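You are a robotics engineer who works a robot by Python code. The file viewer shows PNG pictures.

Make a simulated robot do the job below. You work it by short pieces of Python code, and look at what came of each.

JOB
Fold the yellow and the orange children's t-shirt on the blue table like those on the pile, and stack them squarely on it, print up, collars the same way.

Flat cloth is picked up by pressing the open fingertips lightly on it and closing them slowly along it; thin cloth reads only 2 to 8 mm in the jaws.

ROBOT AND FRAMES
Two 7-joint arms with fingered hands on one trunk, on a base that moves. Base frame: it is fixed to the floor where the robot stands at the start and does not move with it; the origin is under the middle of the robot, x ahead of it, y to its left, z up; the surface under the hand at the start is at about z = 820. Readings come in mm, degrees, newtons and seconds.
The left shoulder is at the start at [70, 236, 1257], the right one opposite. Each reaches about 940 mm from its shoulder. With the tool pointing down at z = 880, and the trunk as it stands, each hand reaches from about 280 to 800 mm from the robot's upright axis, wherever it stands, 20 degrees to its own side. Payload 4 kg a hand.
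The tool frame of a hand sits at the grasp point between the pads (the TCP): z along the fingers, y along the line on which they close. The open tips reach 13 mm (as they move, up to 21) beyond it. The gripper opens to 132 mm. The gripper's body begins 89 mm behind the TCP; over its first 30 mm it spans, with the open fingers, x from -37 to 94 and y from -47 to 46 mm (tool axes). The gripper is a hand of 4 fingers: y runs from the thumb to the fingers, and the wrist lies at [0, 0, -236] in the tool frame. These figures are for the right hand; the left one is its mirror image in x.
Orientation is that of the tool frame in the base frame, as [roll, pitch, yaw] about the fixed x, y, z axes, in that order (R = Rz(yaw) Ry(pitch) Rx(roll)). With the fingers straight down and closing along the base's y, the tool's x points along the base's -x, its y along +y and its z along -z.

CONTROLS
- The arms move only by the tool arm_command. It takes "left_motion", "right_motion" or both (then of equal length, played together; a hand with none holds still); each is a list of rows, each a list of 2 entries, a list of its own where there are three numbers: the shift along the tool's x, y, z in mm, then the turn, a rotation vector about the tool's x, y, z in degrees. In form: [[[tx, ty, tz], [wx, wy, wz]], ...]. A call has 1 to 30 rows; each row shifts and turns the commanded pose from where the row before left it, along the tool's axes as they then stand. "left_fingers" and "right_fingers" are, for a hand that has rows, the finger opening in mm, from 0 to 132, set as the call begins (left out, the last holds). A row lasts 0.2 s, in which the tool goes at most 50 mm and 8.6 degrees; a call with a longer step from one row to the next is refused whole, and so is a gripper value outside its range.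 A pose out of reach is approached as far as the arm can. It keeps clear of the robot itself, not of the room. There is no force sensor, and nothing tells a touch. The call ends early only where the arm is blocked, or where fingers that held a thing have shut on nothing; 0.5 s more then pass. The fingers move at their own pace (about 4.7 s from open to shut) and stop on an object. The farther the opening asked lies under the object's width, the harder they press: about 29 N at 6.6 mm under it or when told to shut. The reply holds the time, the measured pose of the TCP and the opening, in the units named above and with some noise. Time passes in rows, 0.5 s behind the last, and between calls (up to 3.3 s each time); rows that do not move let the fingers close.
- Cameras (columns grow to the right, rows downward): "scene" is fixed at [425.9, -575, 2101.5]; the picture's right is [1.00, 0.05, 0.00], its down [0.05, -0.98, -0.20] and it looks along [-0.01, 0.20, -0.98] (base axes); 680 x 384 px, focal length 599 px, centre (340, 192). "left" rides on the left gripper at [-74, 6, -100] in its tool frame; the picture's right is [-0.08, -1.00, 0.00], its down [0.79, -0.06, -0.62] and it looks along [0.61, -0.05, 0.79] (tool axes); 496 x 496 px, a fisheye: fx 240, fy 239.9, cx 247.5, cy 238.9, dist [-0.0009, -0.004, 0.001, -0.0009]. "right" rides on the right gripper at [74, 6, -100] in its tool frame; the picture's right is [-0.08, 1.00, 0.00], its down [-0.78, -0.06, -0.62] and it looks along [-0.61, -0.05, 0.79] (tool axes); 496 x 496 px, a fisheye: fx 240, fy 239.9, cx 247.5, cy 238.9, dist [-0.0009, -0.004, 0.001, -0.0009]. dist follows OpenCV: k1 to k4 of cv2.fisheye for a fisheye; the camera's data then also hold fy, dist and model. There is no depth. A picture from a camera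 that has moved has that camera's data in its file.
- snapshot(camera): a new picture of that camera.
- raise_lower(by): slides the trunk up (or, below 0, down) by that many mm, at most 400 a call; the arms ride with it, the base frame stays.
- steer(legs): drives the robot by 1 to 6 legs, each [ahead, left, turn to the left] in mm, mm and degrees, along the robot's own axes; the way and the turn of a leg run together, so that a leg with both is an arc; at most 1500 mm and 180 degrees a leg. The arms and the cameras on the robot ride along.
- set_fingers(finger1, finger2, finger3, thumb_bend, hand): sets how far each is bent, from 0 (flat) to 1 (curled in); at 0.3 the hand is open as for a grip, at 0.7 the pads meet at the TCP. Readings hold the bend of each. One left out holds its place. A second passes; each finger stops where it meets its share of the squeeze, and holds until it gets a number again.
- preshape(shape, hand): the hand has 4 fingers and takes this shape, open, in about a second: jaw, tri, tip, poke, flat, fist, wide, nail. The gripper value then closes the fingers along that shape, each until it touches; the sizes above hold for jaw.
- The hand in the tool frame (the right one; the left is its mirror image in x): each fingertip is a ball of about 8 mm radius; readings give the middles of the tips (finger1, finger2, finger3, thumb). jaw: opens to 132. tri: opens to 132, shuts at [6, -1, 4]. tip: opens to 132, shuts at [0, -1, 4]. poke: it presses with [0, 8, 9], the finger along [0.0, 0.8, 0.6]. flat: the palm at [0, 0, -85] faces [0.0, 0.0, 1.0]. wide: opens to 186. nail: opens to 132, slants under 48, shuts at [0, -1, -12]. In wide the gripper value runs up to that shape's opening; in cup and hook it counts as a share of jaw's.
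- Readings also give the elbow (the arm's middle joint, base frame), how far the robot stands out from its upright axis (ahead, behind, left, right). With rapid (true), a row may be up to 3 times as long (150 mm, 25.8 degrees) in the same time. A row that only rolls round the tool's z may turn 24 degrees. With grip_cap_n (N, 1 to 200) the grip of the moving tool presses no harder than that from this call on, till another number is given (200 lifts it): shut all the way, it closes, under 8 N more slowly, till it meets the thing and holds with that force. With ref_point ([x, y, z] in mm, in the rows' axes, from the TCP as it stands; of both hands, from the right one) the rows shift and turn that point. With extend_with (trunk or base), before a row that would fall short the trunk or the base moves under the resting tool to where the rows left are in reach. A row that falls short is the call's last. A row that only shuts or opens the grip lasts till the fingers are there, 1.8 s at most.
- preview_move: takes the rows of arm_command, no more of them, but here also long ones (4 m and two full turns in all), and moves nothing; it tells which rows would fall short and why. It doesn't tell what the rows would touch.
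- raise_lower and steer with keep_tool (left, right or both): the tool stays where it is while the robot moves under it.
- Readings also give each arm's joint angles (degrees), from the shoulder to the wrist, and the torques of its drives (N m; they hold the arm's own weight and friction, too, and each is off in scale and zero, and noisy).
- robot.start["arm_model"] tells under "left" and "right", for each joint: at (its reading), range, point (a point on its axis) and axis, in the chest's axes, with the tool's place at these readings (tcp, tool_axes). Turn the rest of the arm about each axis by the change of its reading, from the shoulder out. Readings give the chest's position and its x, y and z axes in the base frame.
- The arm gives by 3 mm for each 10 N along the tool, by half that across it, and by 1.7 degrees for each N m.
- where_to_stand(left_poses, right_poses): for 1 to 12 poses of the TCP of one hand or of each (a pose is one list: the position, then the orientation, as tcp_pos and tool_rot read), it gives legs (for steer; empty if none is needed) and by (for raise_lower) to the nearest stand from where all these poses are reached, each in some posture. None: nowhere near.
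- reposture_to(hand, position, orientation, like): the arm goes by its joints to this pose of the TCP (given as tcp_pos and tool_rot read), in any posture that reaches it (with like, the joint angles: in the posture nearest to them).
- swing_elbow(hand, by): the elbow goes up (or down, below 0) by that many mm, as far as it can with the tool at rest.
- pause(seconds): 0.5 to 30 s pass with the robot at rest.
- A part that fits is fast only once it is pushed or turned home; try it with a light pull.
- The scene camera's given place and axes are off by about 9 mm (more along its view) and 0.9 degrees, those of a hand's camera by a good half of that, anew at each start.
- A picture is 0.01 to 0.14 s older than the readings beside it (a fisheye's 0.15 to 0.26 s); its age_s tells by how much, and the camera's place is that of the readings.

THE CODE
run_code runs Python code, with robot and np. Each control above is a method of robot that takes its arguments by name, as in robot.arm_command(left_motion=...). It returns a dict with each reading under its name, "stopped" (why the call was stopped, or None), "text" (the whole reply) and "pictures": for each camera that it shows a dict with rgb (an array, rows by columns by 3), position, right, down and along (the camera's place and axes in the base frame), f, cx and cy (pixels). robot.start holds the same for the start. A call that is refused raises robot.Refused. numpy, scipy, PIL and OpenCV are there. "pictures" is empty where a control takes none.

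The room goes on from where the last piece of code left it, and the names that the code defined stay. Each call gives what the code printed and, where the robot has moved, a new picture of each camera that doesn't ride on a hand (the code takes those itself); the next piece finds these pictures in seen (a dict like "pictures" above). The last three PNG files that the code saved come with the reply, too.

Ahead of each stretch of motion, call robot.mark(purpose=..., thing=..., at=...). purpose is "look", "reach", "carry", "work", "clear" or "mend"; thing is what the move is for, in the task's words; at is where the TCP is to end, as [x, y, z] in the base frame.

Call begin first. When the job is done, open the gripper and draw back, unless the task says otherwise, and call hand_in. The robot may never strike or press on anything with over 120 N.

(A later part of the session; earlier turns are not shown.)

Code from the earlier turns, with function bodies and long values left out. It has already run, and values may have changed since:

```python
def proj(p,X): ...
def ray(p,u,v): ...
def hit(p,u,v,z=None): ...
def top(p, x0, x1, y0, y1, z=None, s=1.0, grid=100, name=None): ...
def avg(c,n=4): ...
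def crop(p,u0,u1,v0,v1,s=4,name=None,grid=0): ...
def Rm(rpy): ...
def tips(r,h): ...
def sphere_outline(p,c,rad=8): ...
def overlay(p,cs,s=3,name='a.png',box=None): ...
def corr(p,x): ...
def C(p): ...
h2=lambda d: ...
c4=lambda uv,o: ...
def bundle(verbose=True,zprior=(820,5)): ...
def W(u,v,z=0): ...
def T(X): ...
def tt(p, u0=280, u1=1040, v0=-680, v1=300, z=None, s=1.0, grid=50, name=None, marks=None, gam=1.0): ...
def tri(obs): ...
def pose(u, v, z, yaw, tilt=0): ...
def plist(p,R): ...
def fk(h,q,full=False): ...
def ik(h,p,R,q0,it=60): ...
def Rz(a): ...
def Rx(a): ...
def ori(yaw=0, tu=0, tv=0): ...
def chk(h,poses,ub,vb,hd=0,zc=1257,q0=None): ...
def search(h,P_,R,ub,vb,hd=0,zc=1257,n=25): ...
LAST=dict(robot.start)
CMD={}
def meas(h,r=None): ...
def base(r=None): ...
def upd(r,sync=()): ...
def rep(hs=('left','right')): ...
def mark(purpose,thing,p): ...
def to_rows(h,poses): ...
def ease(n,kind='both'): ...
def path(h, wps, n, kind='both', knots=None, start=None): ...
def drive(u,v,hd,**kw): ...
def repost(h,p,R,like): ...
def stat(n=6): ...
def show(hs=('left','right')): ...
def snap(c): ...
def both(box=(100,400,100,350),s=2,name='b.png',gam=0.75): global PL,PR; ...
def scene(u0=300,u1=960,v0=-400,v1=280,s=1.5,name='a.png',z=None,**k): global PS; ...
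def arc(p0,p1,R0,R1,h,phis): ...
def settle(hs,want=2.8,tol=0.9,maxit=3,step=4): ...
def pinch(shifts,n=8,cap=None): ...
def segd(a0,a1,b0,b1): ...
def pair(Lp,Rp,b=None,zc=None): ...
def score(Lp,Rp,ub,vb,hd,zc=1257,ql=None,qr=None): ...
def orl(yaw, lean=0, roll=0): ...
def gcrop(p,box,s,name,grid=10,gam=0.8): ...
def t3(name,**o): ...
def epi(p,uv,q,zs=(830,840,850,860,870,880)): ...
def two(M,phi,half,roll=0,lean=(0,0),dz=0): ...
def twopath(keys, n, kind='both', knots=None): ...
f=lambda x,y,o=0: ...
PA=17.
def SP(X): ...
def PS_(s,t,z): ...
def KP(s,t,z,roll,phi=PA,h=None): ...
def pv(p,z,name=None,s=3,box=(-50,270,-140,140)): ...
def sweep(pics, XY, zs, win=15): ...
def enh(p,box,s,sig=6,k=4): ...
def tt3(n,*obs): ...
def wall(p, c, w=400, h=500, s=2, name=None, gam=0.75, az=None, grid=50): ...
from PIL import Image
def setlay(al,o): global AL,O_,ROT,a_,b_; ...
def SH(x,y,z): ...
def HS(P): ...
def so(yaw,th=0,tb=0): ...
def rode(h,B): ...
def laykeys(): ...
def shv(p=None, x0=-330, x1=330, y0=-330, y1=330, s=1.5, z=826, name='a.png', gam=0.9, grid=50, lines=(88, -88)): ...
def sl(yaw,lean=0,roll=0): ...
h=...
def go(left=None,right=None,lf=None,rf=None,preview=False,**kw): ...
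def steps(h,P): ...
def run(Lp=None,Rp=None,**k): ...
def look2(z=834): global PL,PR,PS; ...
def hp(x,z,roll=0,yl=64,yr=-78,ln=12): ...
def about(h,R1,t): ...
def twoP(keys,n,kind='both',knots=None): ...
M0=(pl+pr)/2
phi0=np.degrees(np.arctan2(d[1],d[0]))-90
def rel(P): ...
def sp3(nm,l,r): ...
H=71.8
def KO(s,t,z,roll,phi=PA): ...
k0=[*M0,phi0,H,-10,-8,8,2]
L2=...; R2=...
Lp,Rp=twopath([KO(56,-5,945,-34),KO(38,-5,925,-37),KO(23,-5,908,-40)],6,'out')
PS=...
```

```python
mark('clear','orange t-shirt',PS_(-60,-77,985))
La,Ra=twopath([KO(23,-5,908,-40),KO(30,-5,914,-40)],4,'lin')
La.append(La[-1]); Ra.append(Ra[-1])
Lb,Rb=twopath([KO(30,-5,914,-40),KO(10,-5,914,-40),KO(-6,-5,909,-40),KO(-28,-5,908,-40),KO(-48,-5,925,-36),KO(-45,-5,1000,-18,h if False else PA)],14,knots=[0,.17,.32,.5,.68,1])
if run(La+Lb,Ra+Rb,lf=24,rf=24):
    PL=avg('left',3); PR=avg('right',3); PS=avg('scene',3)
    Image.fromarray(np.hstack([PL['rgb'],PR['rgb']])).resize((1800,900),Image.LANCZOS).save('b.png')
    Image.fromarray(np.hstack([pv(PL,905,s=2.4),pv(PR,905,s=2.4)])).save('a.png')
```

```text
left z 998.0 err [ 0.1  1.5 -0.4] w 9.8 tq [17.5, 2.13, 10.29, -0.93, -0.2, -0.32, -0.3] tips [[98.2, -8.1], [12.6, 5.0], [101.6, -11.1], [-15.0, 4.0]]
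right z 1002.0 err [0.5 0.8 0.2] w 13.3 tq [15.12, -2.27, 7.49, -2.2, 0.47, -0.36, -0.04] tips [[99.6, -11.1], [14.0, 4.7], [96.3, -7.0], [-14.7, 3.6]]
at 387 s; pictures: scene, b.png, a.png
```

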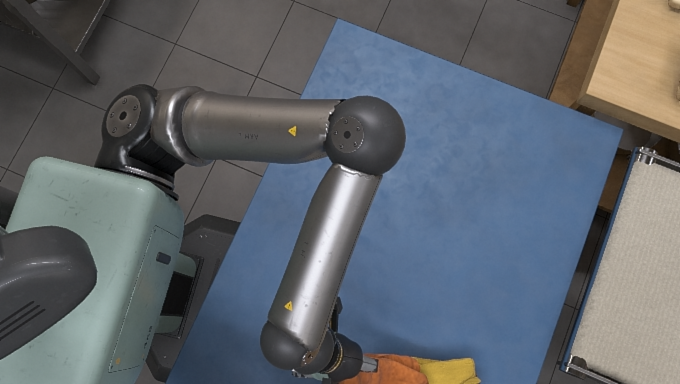

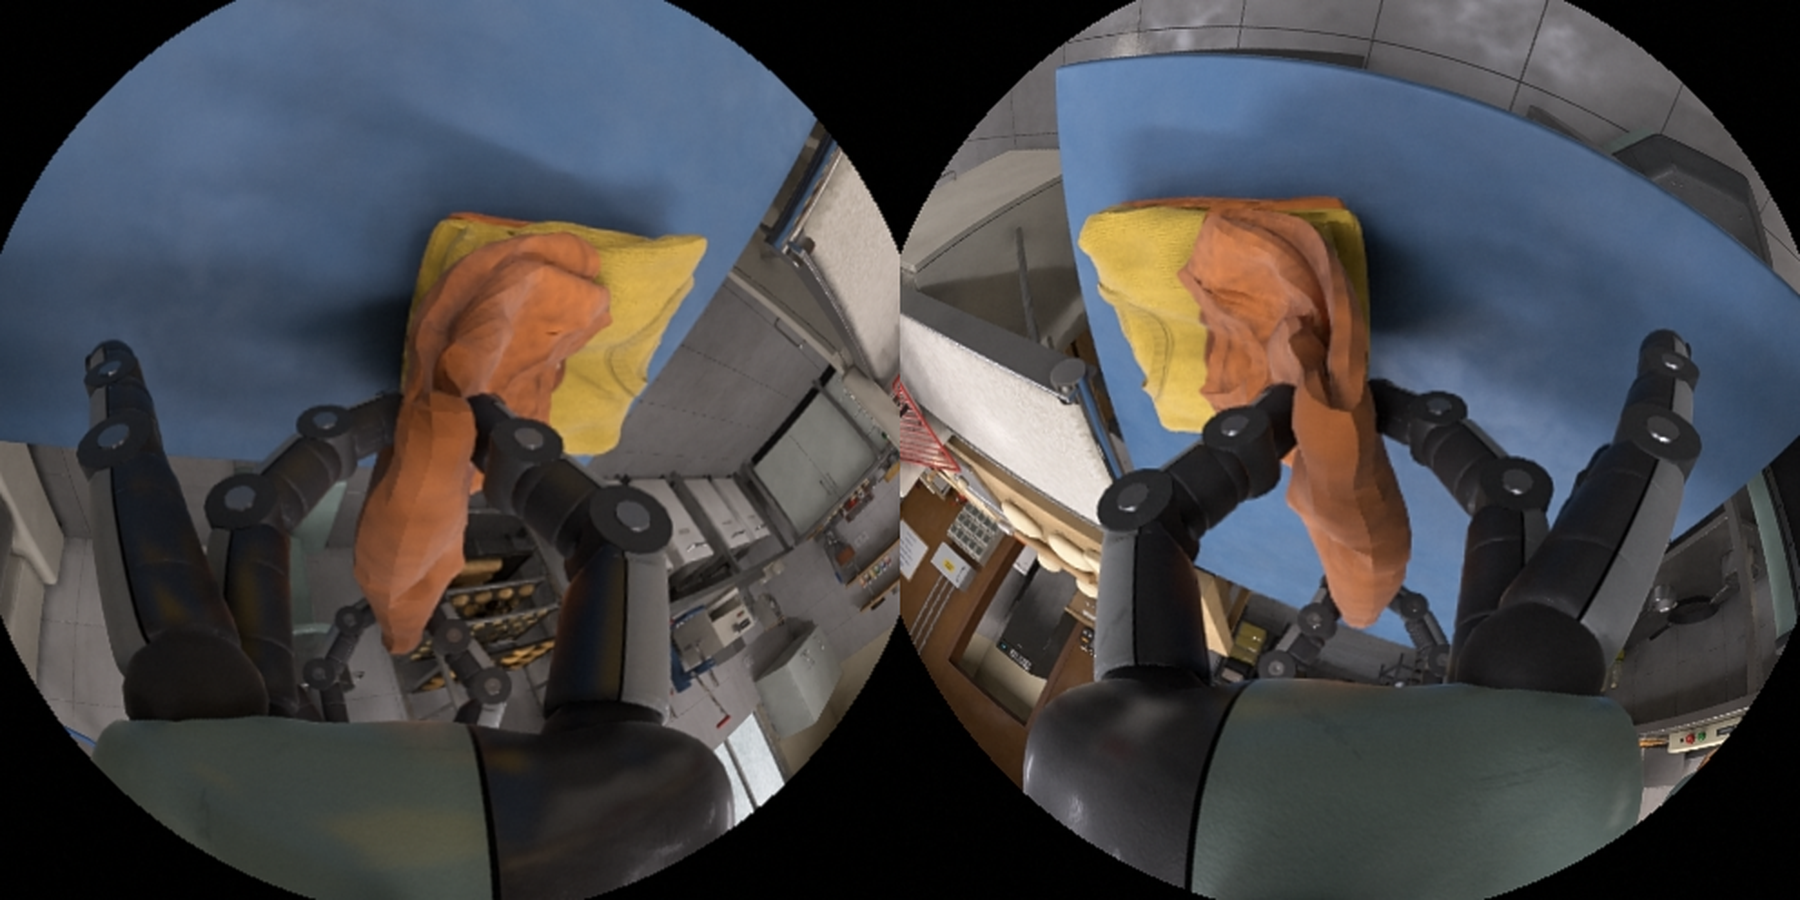

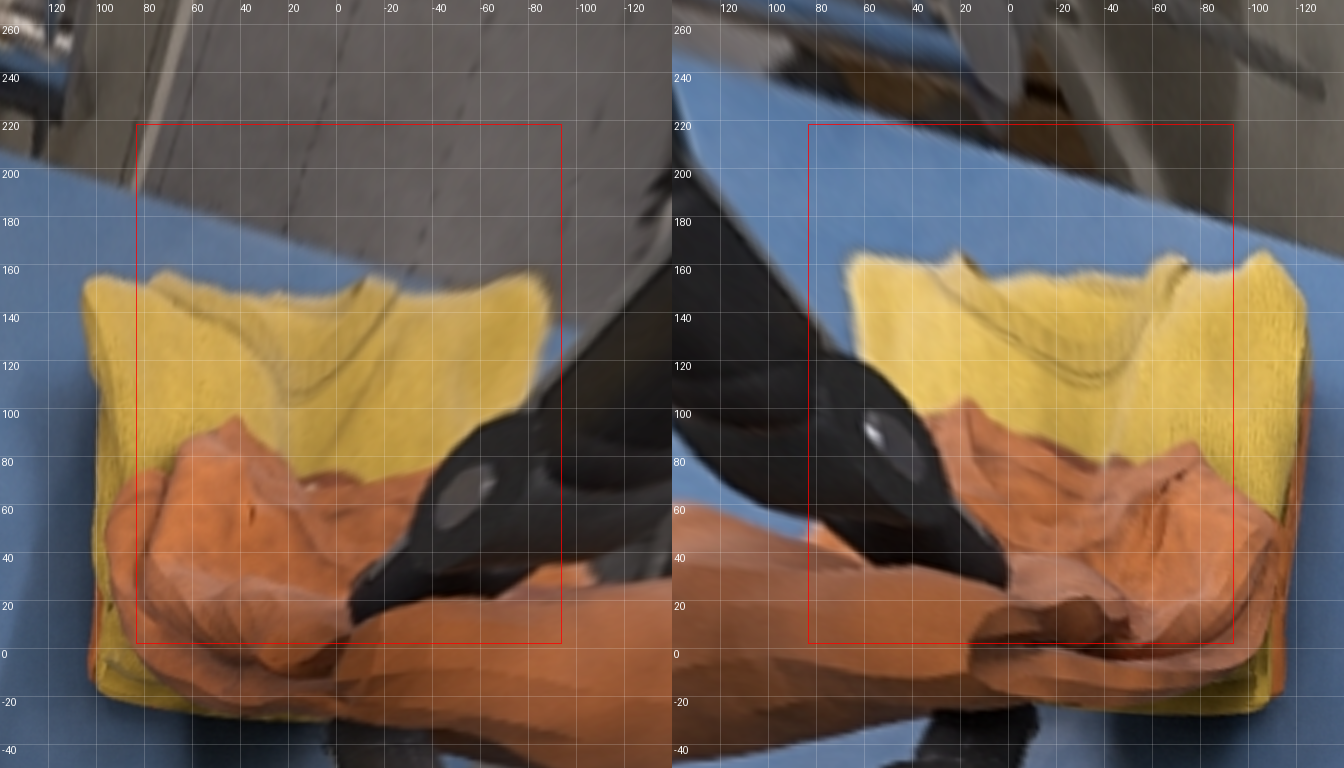

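```python
mark('mend','orange t-shirt',PS_(33,-77,910))
Lp=[CMD['left']]*4; Rp=[CMD['right']]*4
go(Lp,Rp,lf=0,rf=0); show(['left','right'])
both((110,390,90,380),3,'a.png',gam=0.9)
Lp,Rp=twopath([KO(-45,-5,1000,-18),KO(0,-5,1062,-15),KO(70,-5,1120,-15)],8)
if run(Lp,Rp):
    PL=snap('left'); PR=snap('right')
    Image.fromarray(np.hstack([PL['rgb'],PR['rgb']])).resize((1800,900),Image.LANCZOS).save('b.png')
```

```text
left z 998.0 err [ 0.1  1.6 -0.5] w 8.4 tq [17.9, 1.9, 10.54, -1.33, -0.34, -0.09, -0.28] tips [[84.5, 2.0], [9.5, 3.3], [84.4, 1.1], [-11.0, 2.0]]
right z 1002.0 err [0.5 0.8 0.2] w 10.8 tq [15.55, -2.02, 7.3, -2.49, 0.5, -0.29, -0.12] tips [[86.6, -0.4], [10.0, 2.6], [86.6, 0.7], [-9.8, 2.3]]
left z 1118.0 err [0.6 1.7 0.1] w 8.4 tq [19.94, 1.54, 10.88, -2.43, -0.09, -0.19, -0.25] tips [[78.0, 4.2], [9.5, 3.3], [77.0, 4.1], [-11.0, 2.0]]
right z 1122.0 err [-0.1  1.1 -0.5] w 10.8 tq [19.5, -0.98, 7.97, -4.22, 0.59, -0.24, -0.06] tips [[78.7, 4.0], [10.0, 2.6], [86.6, 0.7], [-9.8, 2.3]]
at 392 s; pictures: scene, a.png, b.png
```

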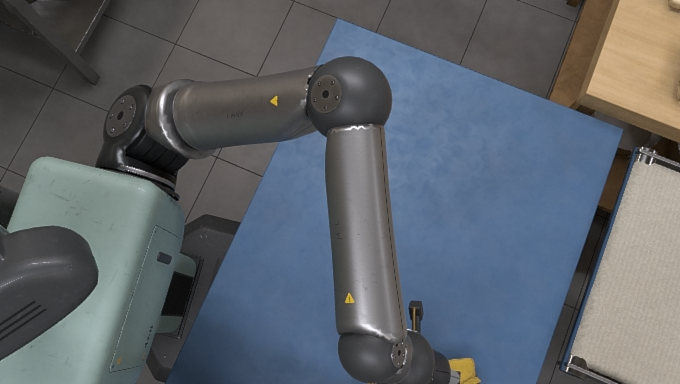

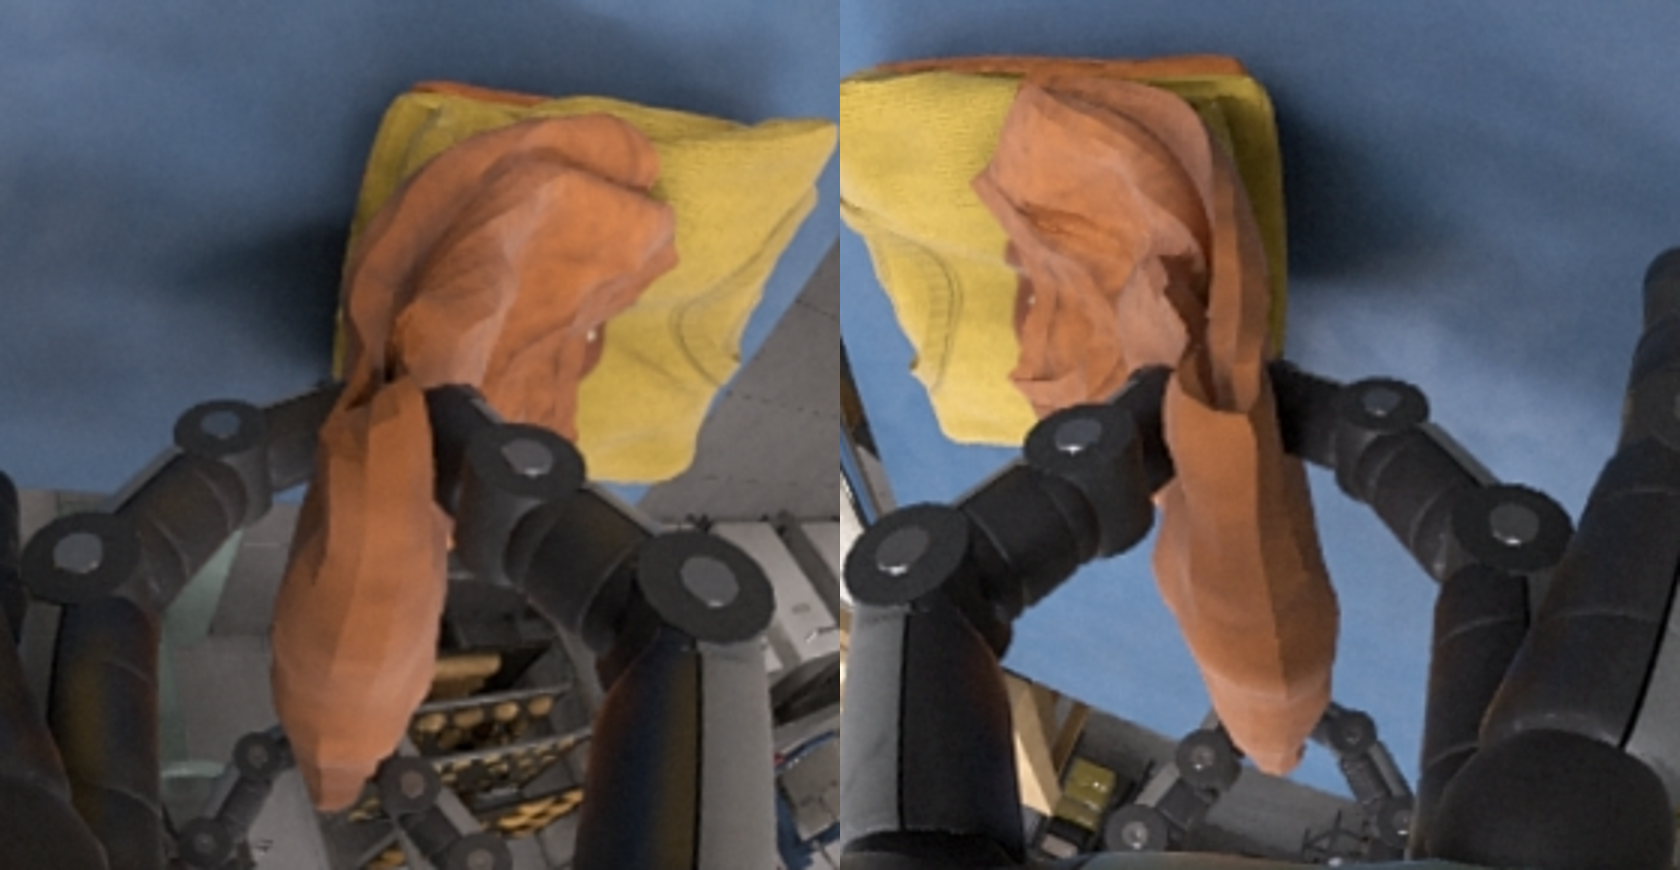

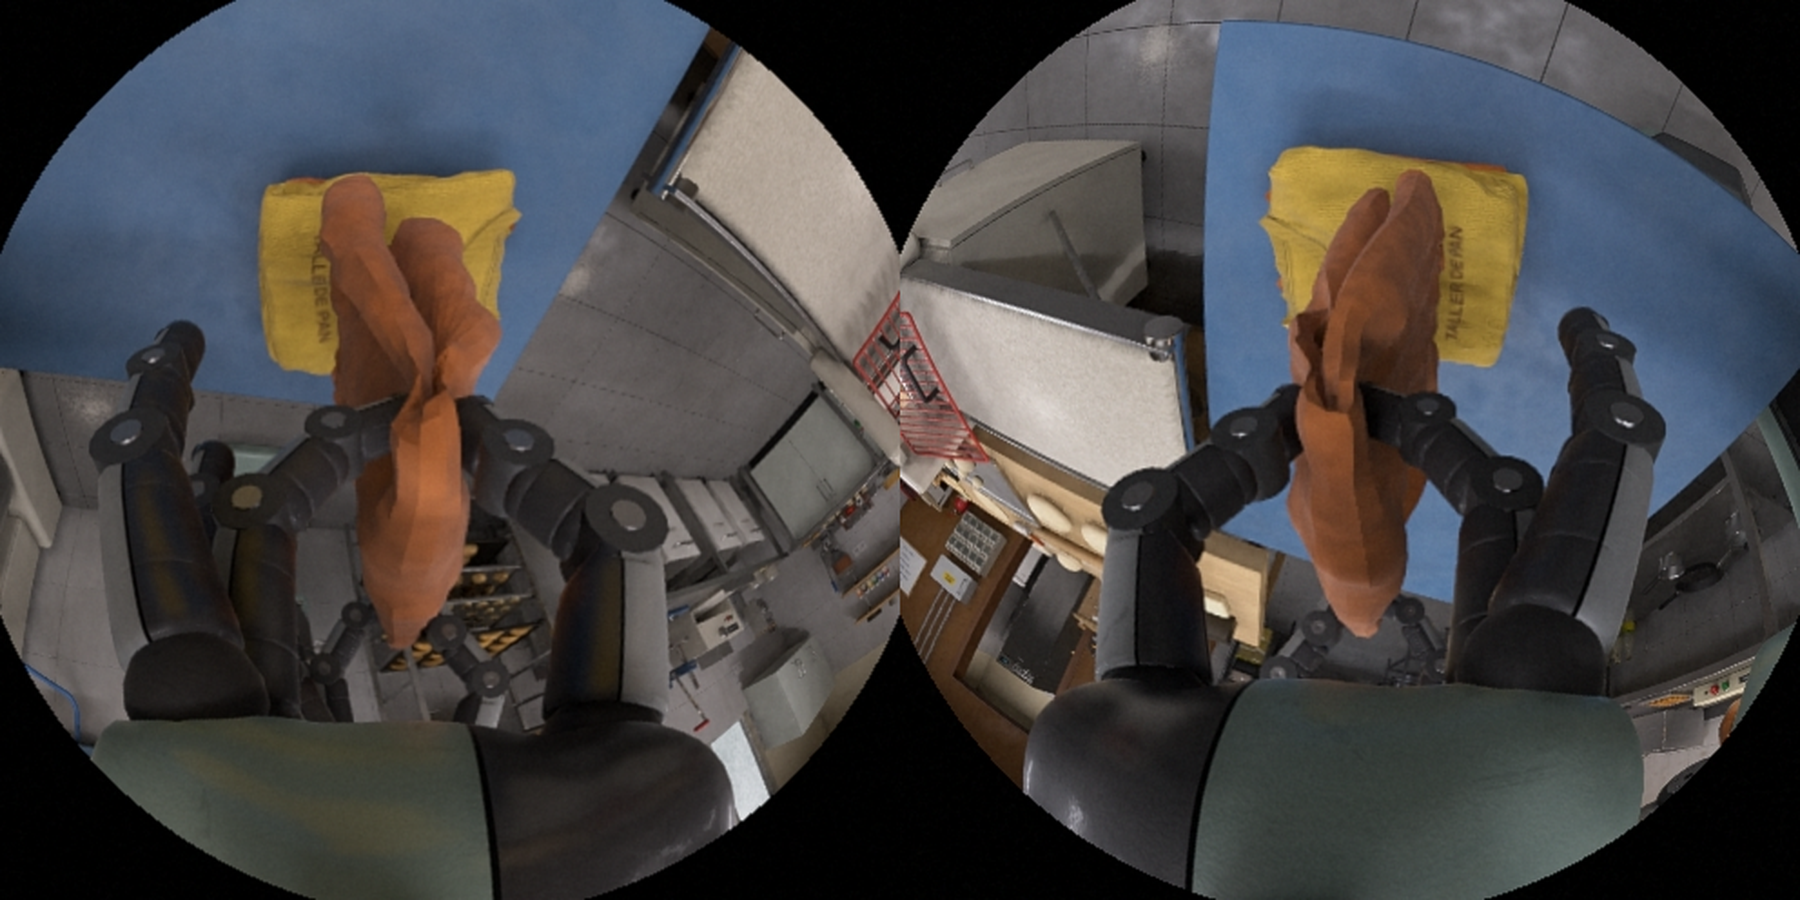

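```python
mark('carry','orange t-shirt',PS_(25,-77,910))
Lp,Rp=twopath([KO(70,-5,1120,-15),KO(205,-5,1116,-23),KO(238,-5,1088,-25)],8)
L2,R2=twopath([KO(238,-5,1088,-25),KO(228,-5,1068,-25),KO(198,-5,1058,-26),KO(130,-5,1018,-29),KO(85,-5,978,-32),KO(56,-5,945,-34),KO(40,-5,927,-37)],15)
if run(Lp+L2,Rp+R2):
    PL=avg('left',2); PR=avg('right',2); PS=avg('scene',3)
    pv(PS,900,'a.png',s=3,box=(-30,270,0,140))
    Image.fromarray(np.hstack([PL['rgb'],PR['rgb']])).resize((1800,900),Image.LANCZOS).save('b.png')
```

```text
left z 925.0 err [-0.   0.4  0.3] w 8.5 tq [18.35, 1.31, 9.96, 0.96, -0.68, -0.41, -0.28] tips [[78.0, 4.2], [8.9, 4.0], [77.0, 4.1], [-11.0, 2.0]]
right z 929.0 err [0.3 0.1 0.2] w 10.8 tq [17.61, -1.42, 7.87, -0.43, 0.87, -0.35, -0.08] tips [[78.7, 4.0], [10.0, 2.6], [86.6, 0.7], [-9.8, 2.3]]
at 397 s; pictures: scene, a.png, b.png
```

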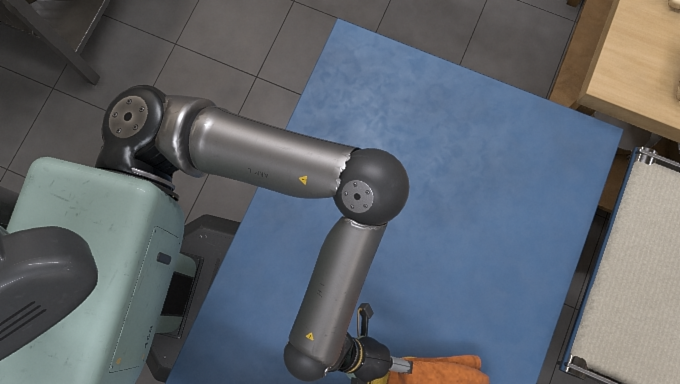

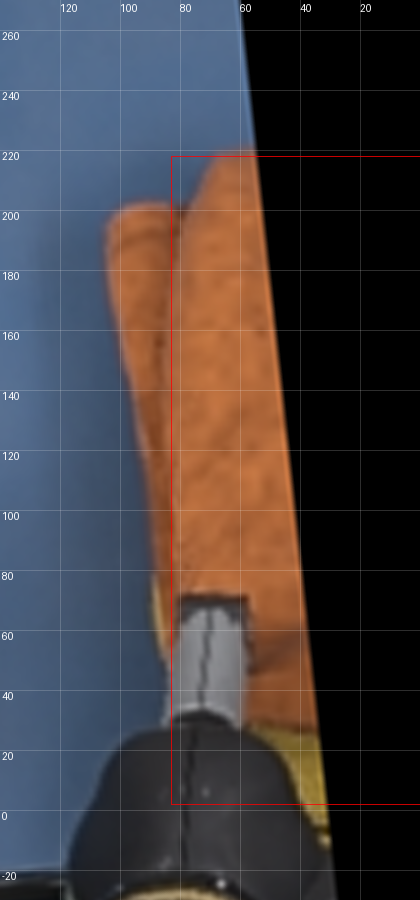

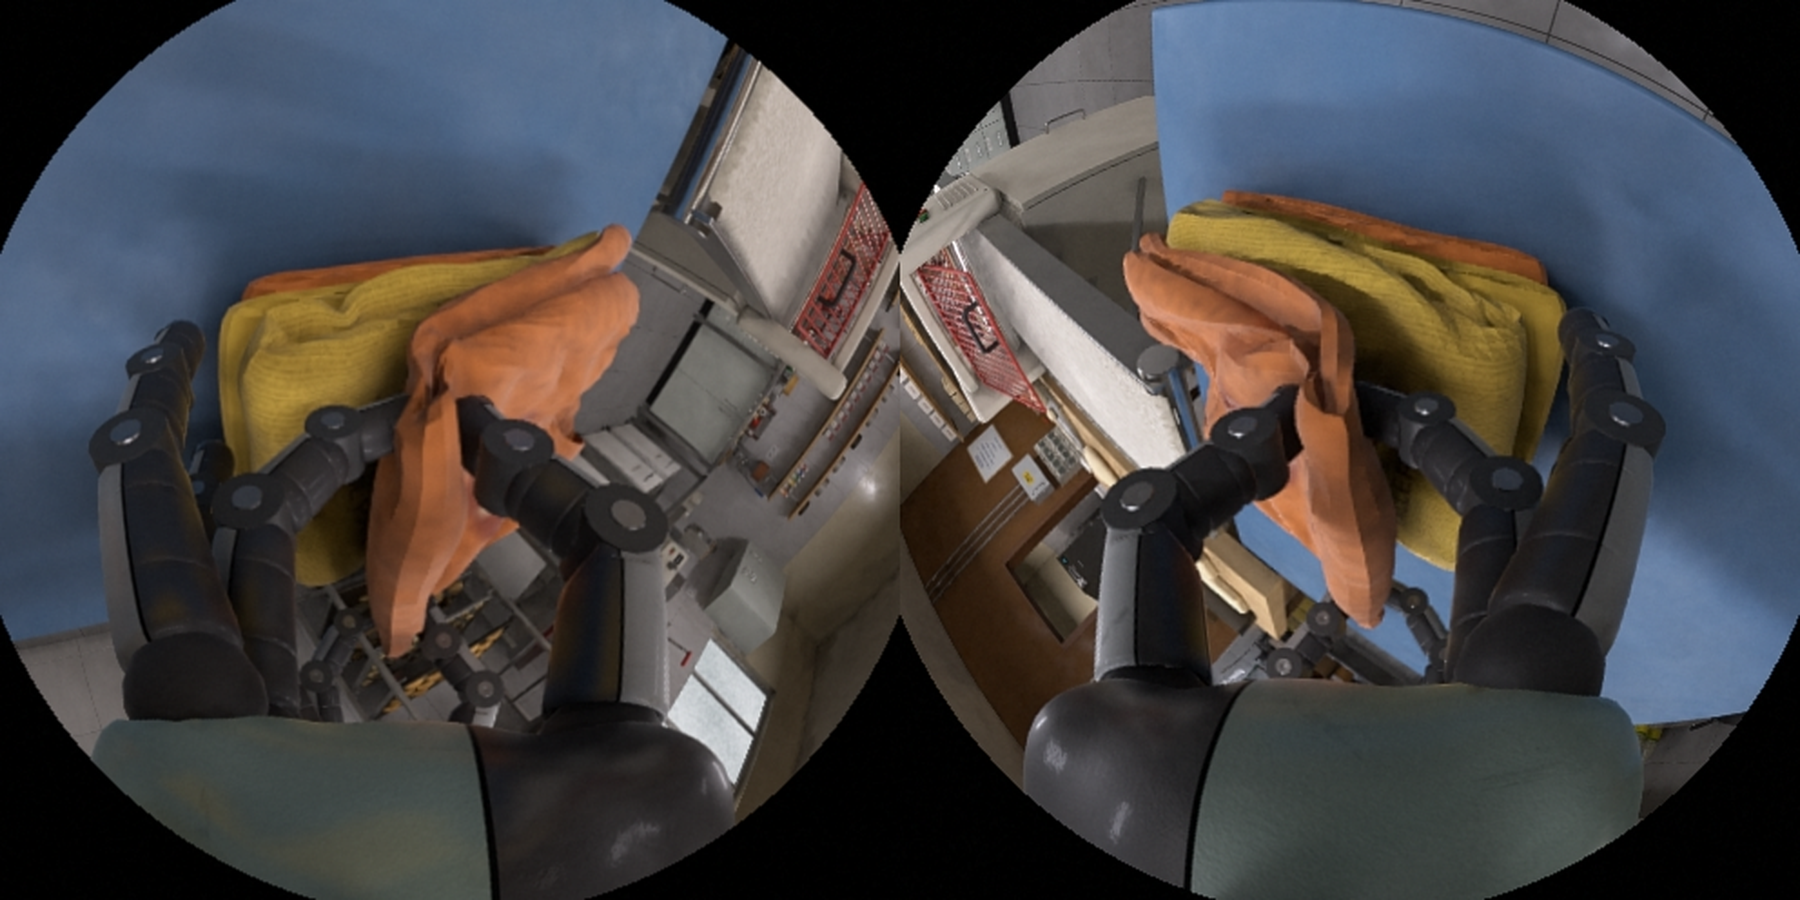

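```python
Lp,Rp=twopath([KO(40,-5,927,-37),KO(23,-7,909,-40)],4,'out')
if run(Lp,Rp):
    mark('clear','orange t-shirt',PS_(-60,-77,985))
    La,Ra=twopath([KO(23,-7,909,-40),KO(31,-7,924,-40)],6,'lin')
    La+=[La[-1]]*2; Ra+=[Ra[-1]]*2
    run(La,Ra,lf=56,rf=56)
    PL=avg('left',2); PR=avg('right',2); PS=avg('scene',3)
    pv(PS,900,'a.png',s=3,box=(-30,270,0,140))
    Image.fromarray(np.hstack([PL['rgb'],PR['rgb']])).resize((1800,900),Image.LANCZOS).save('b.png')
```

```text
left z 907.0 err [0.3 1.5 0.3] w 8.5 tq [18.24, 1.33, 8.75, 0.41, -0.7, -0.4, -0.29] tips [[78.0, 4.2], [8.9, 4.0], [77.0, 4.1], [-11.0, 2.0]]
right z 911.0 err [0.5 0.5 0.1] w 10.8 tq [15.86, 0.28, 7.22, 0.63, 1.1, -0.33, -0.14] tips [[78.7, 4.0], [10.0, 2.6], [86.6, 0.7], [-9.8, 2.3]]
left z 922.0 err [ 0.6  1.3 -0.2] w 56.9 tq [18.84, 1.83, 9.26, 0.05, -0.87, -0.38, -0.3] tips [[101.9, -11.7], [36.6, 4.3], [98.8, -8.6], [-37.7, 3.5]]
right z 926.0 err [ 0.2  0.9 -0.3] w 56.7 tq [16.28, -0.08, 7.52, 0.29, 1.1, -0.48, -0.11] tips [[103.7, -12.1], [35.7, 4.1], [102.7, -11.5], [-38.3, 3.9]]
at 401 s; pictures: scene, a.png, b.png
```

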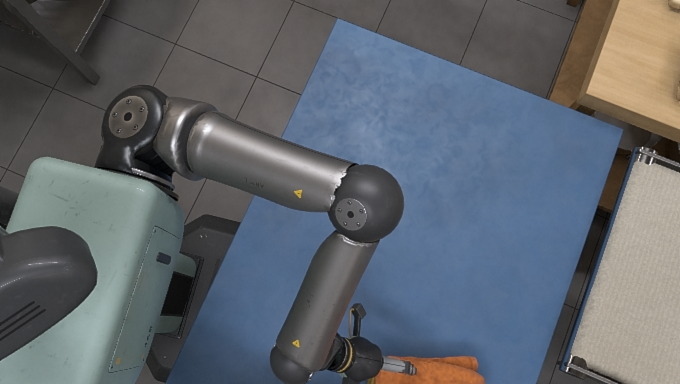

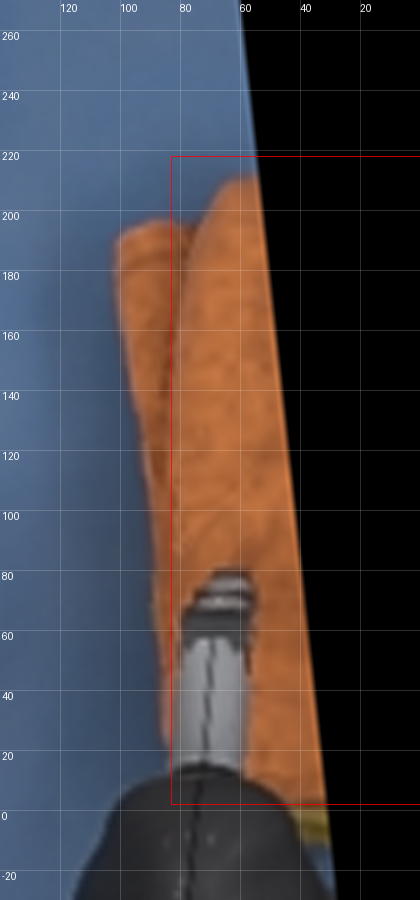

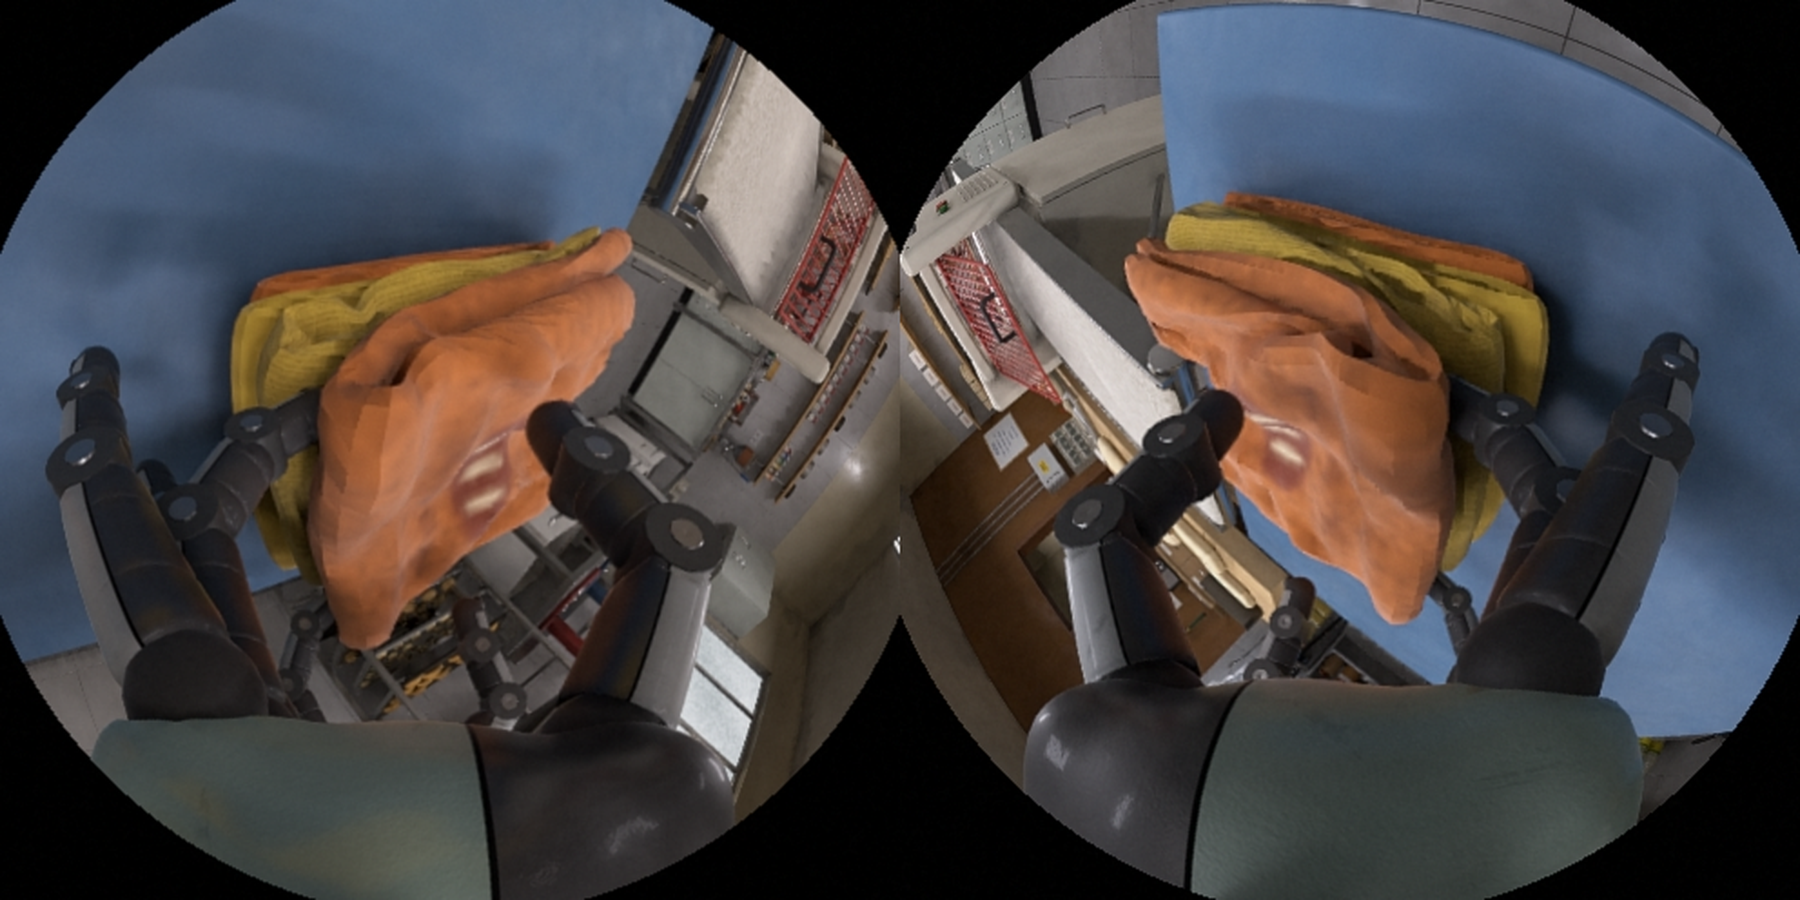

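```python
Lb,Rb=twopath([KO(31,-7,924,-40),KO(14,-7,921,-40),KO(-6,-7,922,-40),KO(-18,-7,945,-34),KO(15,-7,1000,-15),KO(80,-7,1010,0)],15,knots=[0,.14,.28,.45,.73,1])
if run(Lb,Rb):
    PL=avg('left',3); PR=avg('right',3); PS=avg('scene',3)
    Image.fromarray(np.hstack([PL['rgb'],PR['rgb']])).resize((1800,900),Image.LANCZOS).save('b.png')
    Image.fromarray(np.hstack([pv(PL,910,s=2.4),pv(PR,910,s=2.4)])).save('a.png')
```

```text
left z 1008.0 err [0.4 1.3 0.8] w 56.9 tq [22.98, 1.52, 11.42, -1.11, 0.07, 0.08, -0.18] tips [[101.9, -11.7], [35.1, 4.0], [98.8, -8.6], [-37.7, 3.5]]
right z 1012.0 err [0.6 0.1 0.3] w 56.5 tq [23.06, -0.28, 7.37, -3.52, 0.26, 0.03, -0.13] tips [[103.7, -12.1], [35.7, 4.1], [102.7, -11.5], [-38.3, 3.9]]
at 405 s; pictures: scene, b.png, a.png
```

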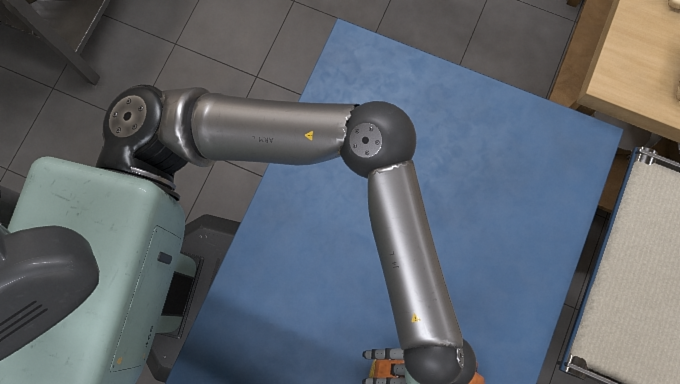

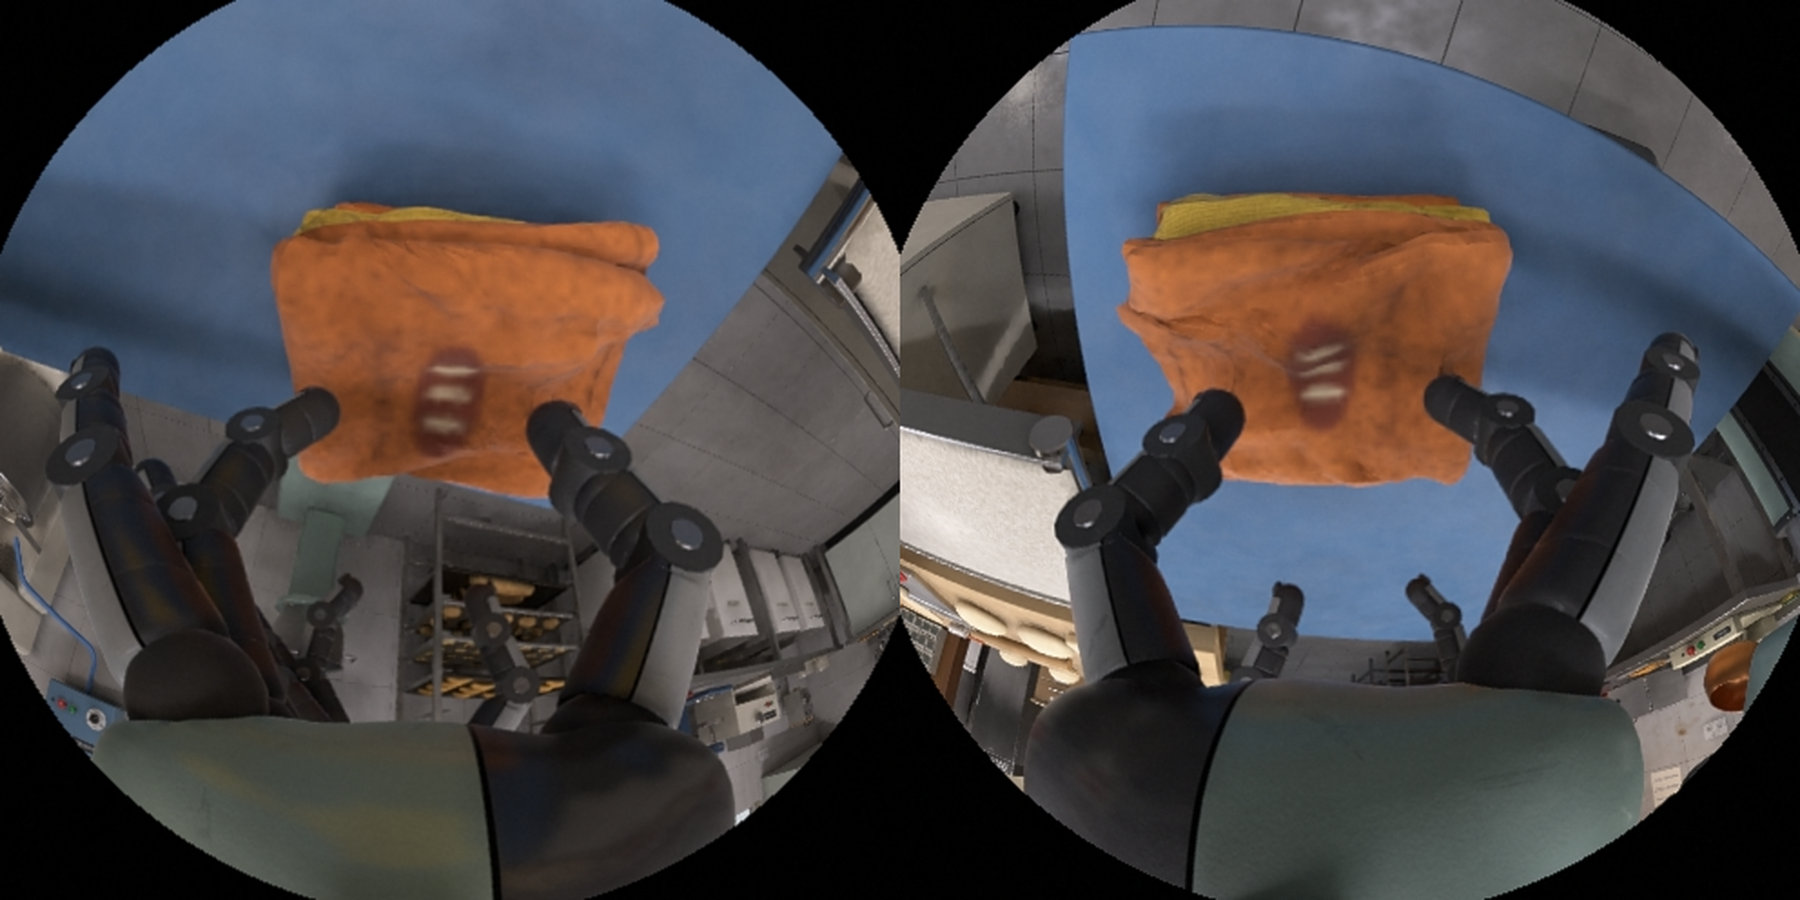

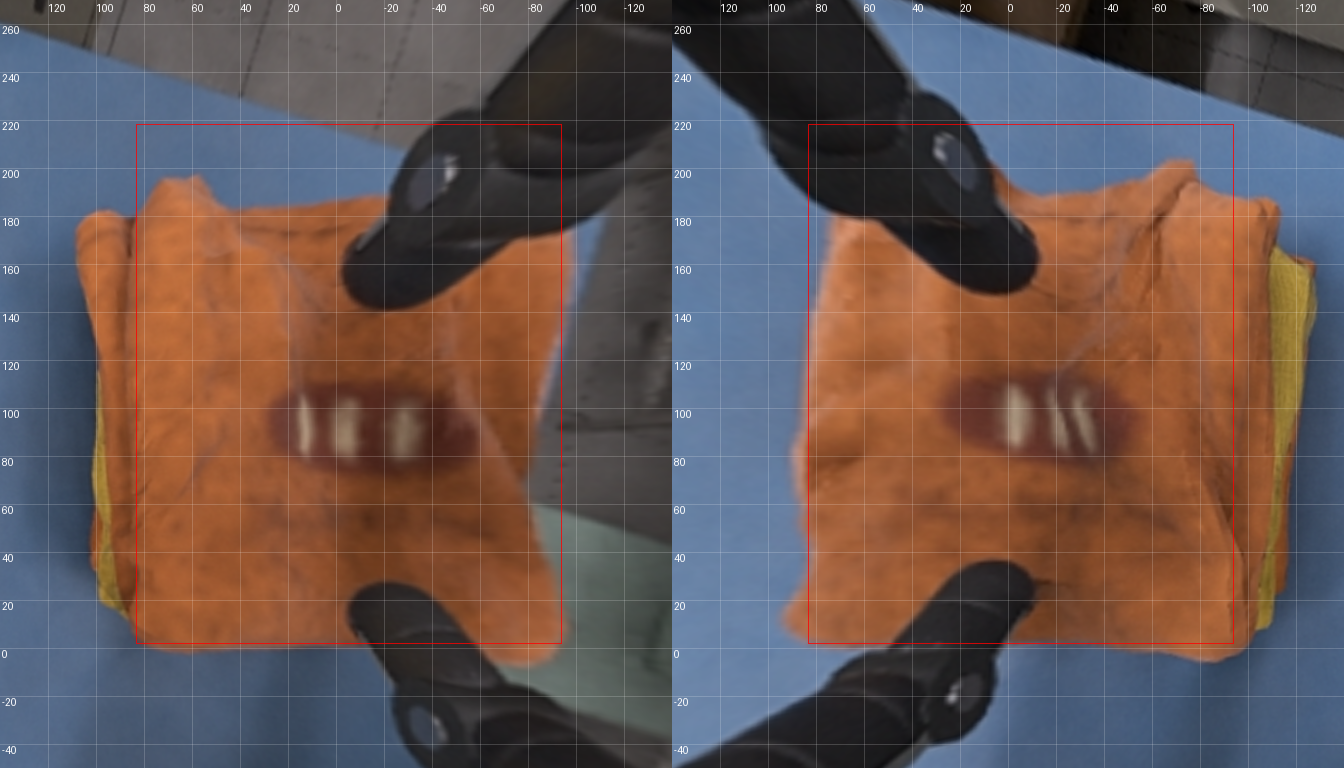

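```python
k=496/900
def sp3(nm,l,r):
    X,e=tri([(PL,(l[0]*k,l[1]*k)),(PR,((r[0]-900)*k,r[1]*k))]); print(nm,SP(T(X)).round(0),e)
sp3('stripe L',(455,370),(1322,393)); sp3('stripe M',(450,393),(1320,370)); sp3('stripe R',(442,424),(1322,353))
sp3('fold corner L',(276,252),(1458,482)); sp3('fold corner R',(305,474),(1506,240))
PS=avg('scene',2)
print(LAST['left_joint angles'],LAST['right_joint angles'])
```

```text
stripe L [ 96.   6. 901.] [1.7, 1.7]
stripe M [ 95. -12. 900.] [1.9, 1.9]
stripe R [ 92. -30. 909.] [1.7, 1.7]
fold corner L [  7.  82. 918.] [0.9, 0.9]
fold corner R [ -4. -92. 906.] [1.1, 1.1]
[110.8, 9.4, -110.8, 83.6, -66.2, 22.9, -5.0] [114.0, 29.0, -117.4, 87.4, -69.0, 26.4, -39.5]
at 405 s; pictures: none, as the robot has not moved
```

```python
upd(robot.preshape(shape='jaw',hand='left')); upd(robot.preshape(shape='jaw',hand='right'))
mark('work','orange t-shirt',PS_(95,-64,901))
def KQ(z,half=59,ln=5): return [*PS_(95,-5,z),PA,half,0,-ln,ln,2]
Lp,Rp=twopath([KO(80,-7,1010,0),KQ(950,60,8),KQ(900,59,8)],9)
pair(Lp[-1:],Rp[-1:])
if run(Lp,Rp):
    both((20,490,20,420),2,'b.png',gam=1)
```

```text
L ([95, 5, -110, 71, -65, 14, -14], 0, 0, 19) R ([97, 25, -112, 77, -67, 16, -45], 0, 0, 17) gap 114
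left z 898.0 err [0.3 1.3 0.2] w 132.0 tq [22.81, -0.75, 10.0, -0.91, -0.03, 0.1, -0.24] tips [[74.3, 5.2], [74.0, 5.6], [74.2, 5.4], [-75.4, 4.2]]
right z 902.0 err [0.9 0.5 0.7] w 131.8 tq [23.05, -0.09, 6.85, -3.22, 0.21, 0.09, -0.15] tips [[74.2, 4.7], [73.8, 5.3], [74.5, 5.1], [-75.7, 4.4]]
at 410 s; pictures: scene, b.png
```

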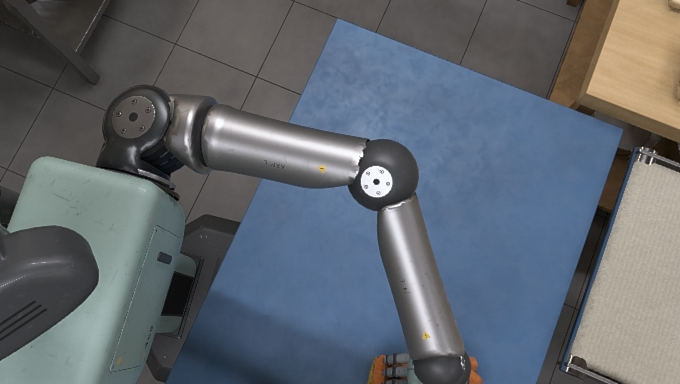

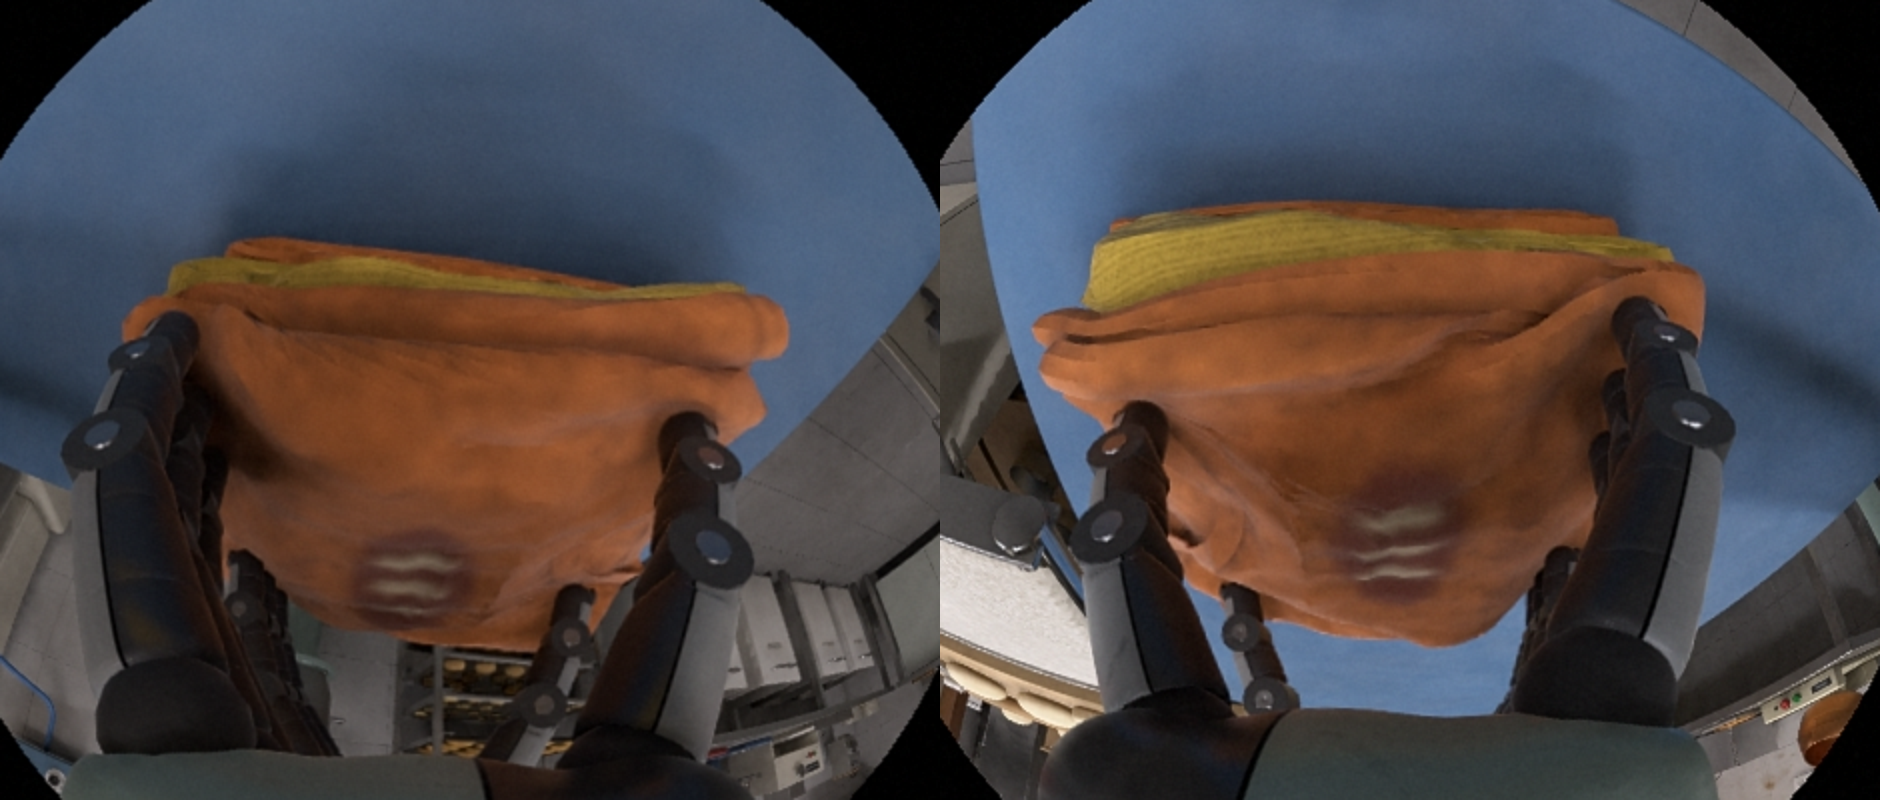

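```python
Lp,Rp=twopath([KQ(900,59,8),KQ(897,59,8)],1,'lin'); go(Lp,Rp); show(['left','right'])
mark('clear','orange t-shirt',PS_(60,-85,1090))
Lp,Rp=twopath([KQ(897,59,8),KQ(950,60,8),[*PS_(70,-5,1090),PA,80,0,-6,6,2]],9)
if run(Lp,Rp):
    PL=avg('left',4); PR=avg('right',4); PS=avg('scene',3)
    A=gcrop(PL,(150,370,90,250),4,None,grid=20,gam=0.9); B=gcrop(PR,(110,330,80,240),4,None,grid=20,gam=0.9)
    Image.fromarray(np.hstack([np.array(A),np.array(B)])).save('b.png')
    Image.fromarray(np.hstack([pv(PL,900,s=2.4),pv(PR,900,s=2.4)])).save('a.png')
```

```text
left z 895.0 err [-0.   1.5  0.6] w 132.0 tq [22.4, -0.29, 9.55, -1.09, 0.02, 0.08, -0.23] tips [[73.8, 6.2], [74.3, 4.7], [74.2, 5.4], [-75.4, 4.2]]
right z 899.0 err [0.8 0.5 0.7] w 131.5 tq [22.8, -0.18, 6.53, -2.96, 0.16, 0.02, -0.12] tips [[74.2, 4.7], [73.8, 5.3], [74.5, 5.1], [-75.7, 4.4]]
left z 1088.0 err [ 0.4  1.7 -0.4] w 131.5 tq [22.29, 1.72, 10.09, -2.89, -0.04, 0.26, -0.31] tips [[73.8, 5.6], [74.6, 5.2], [74.2, 5.4], [-76.0, 2.9]]
right z 1092.0 err [0.9 0.4 0.4] w 131.7 tq [21.29, -1.11, 6.54, -5.24, 0.11, 0.08, -0.12] tips [[74.2, 4.7], [74.6, 5.6], [74.5, 5.1], [-74.8, 4.0]]
at 414 s; pictures: scene, b.png, a.png
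```

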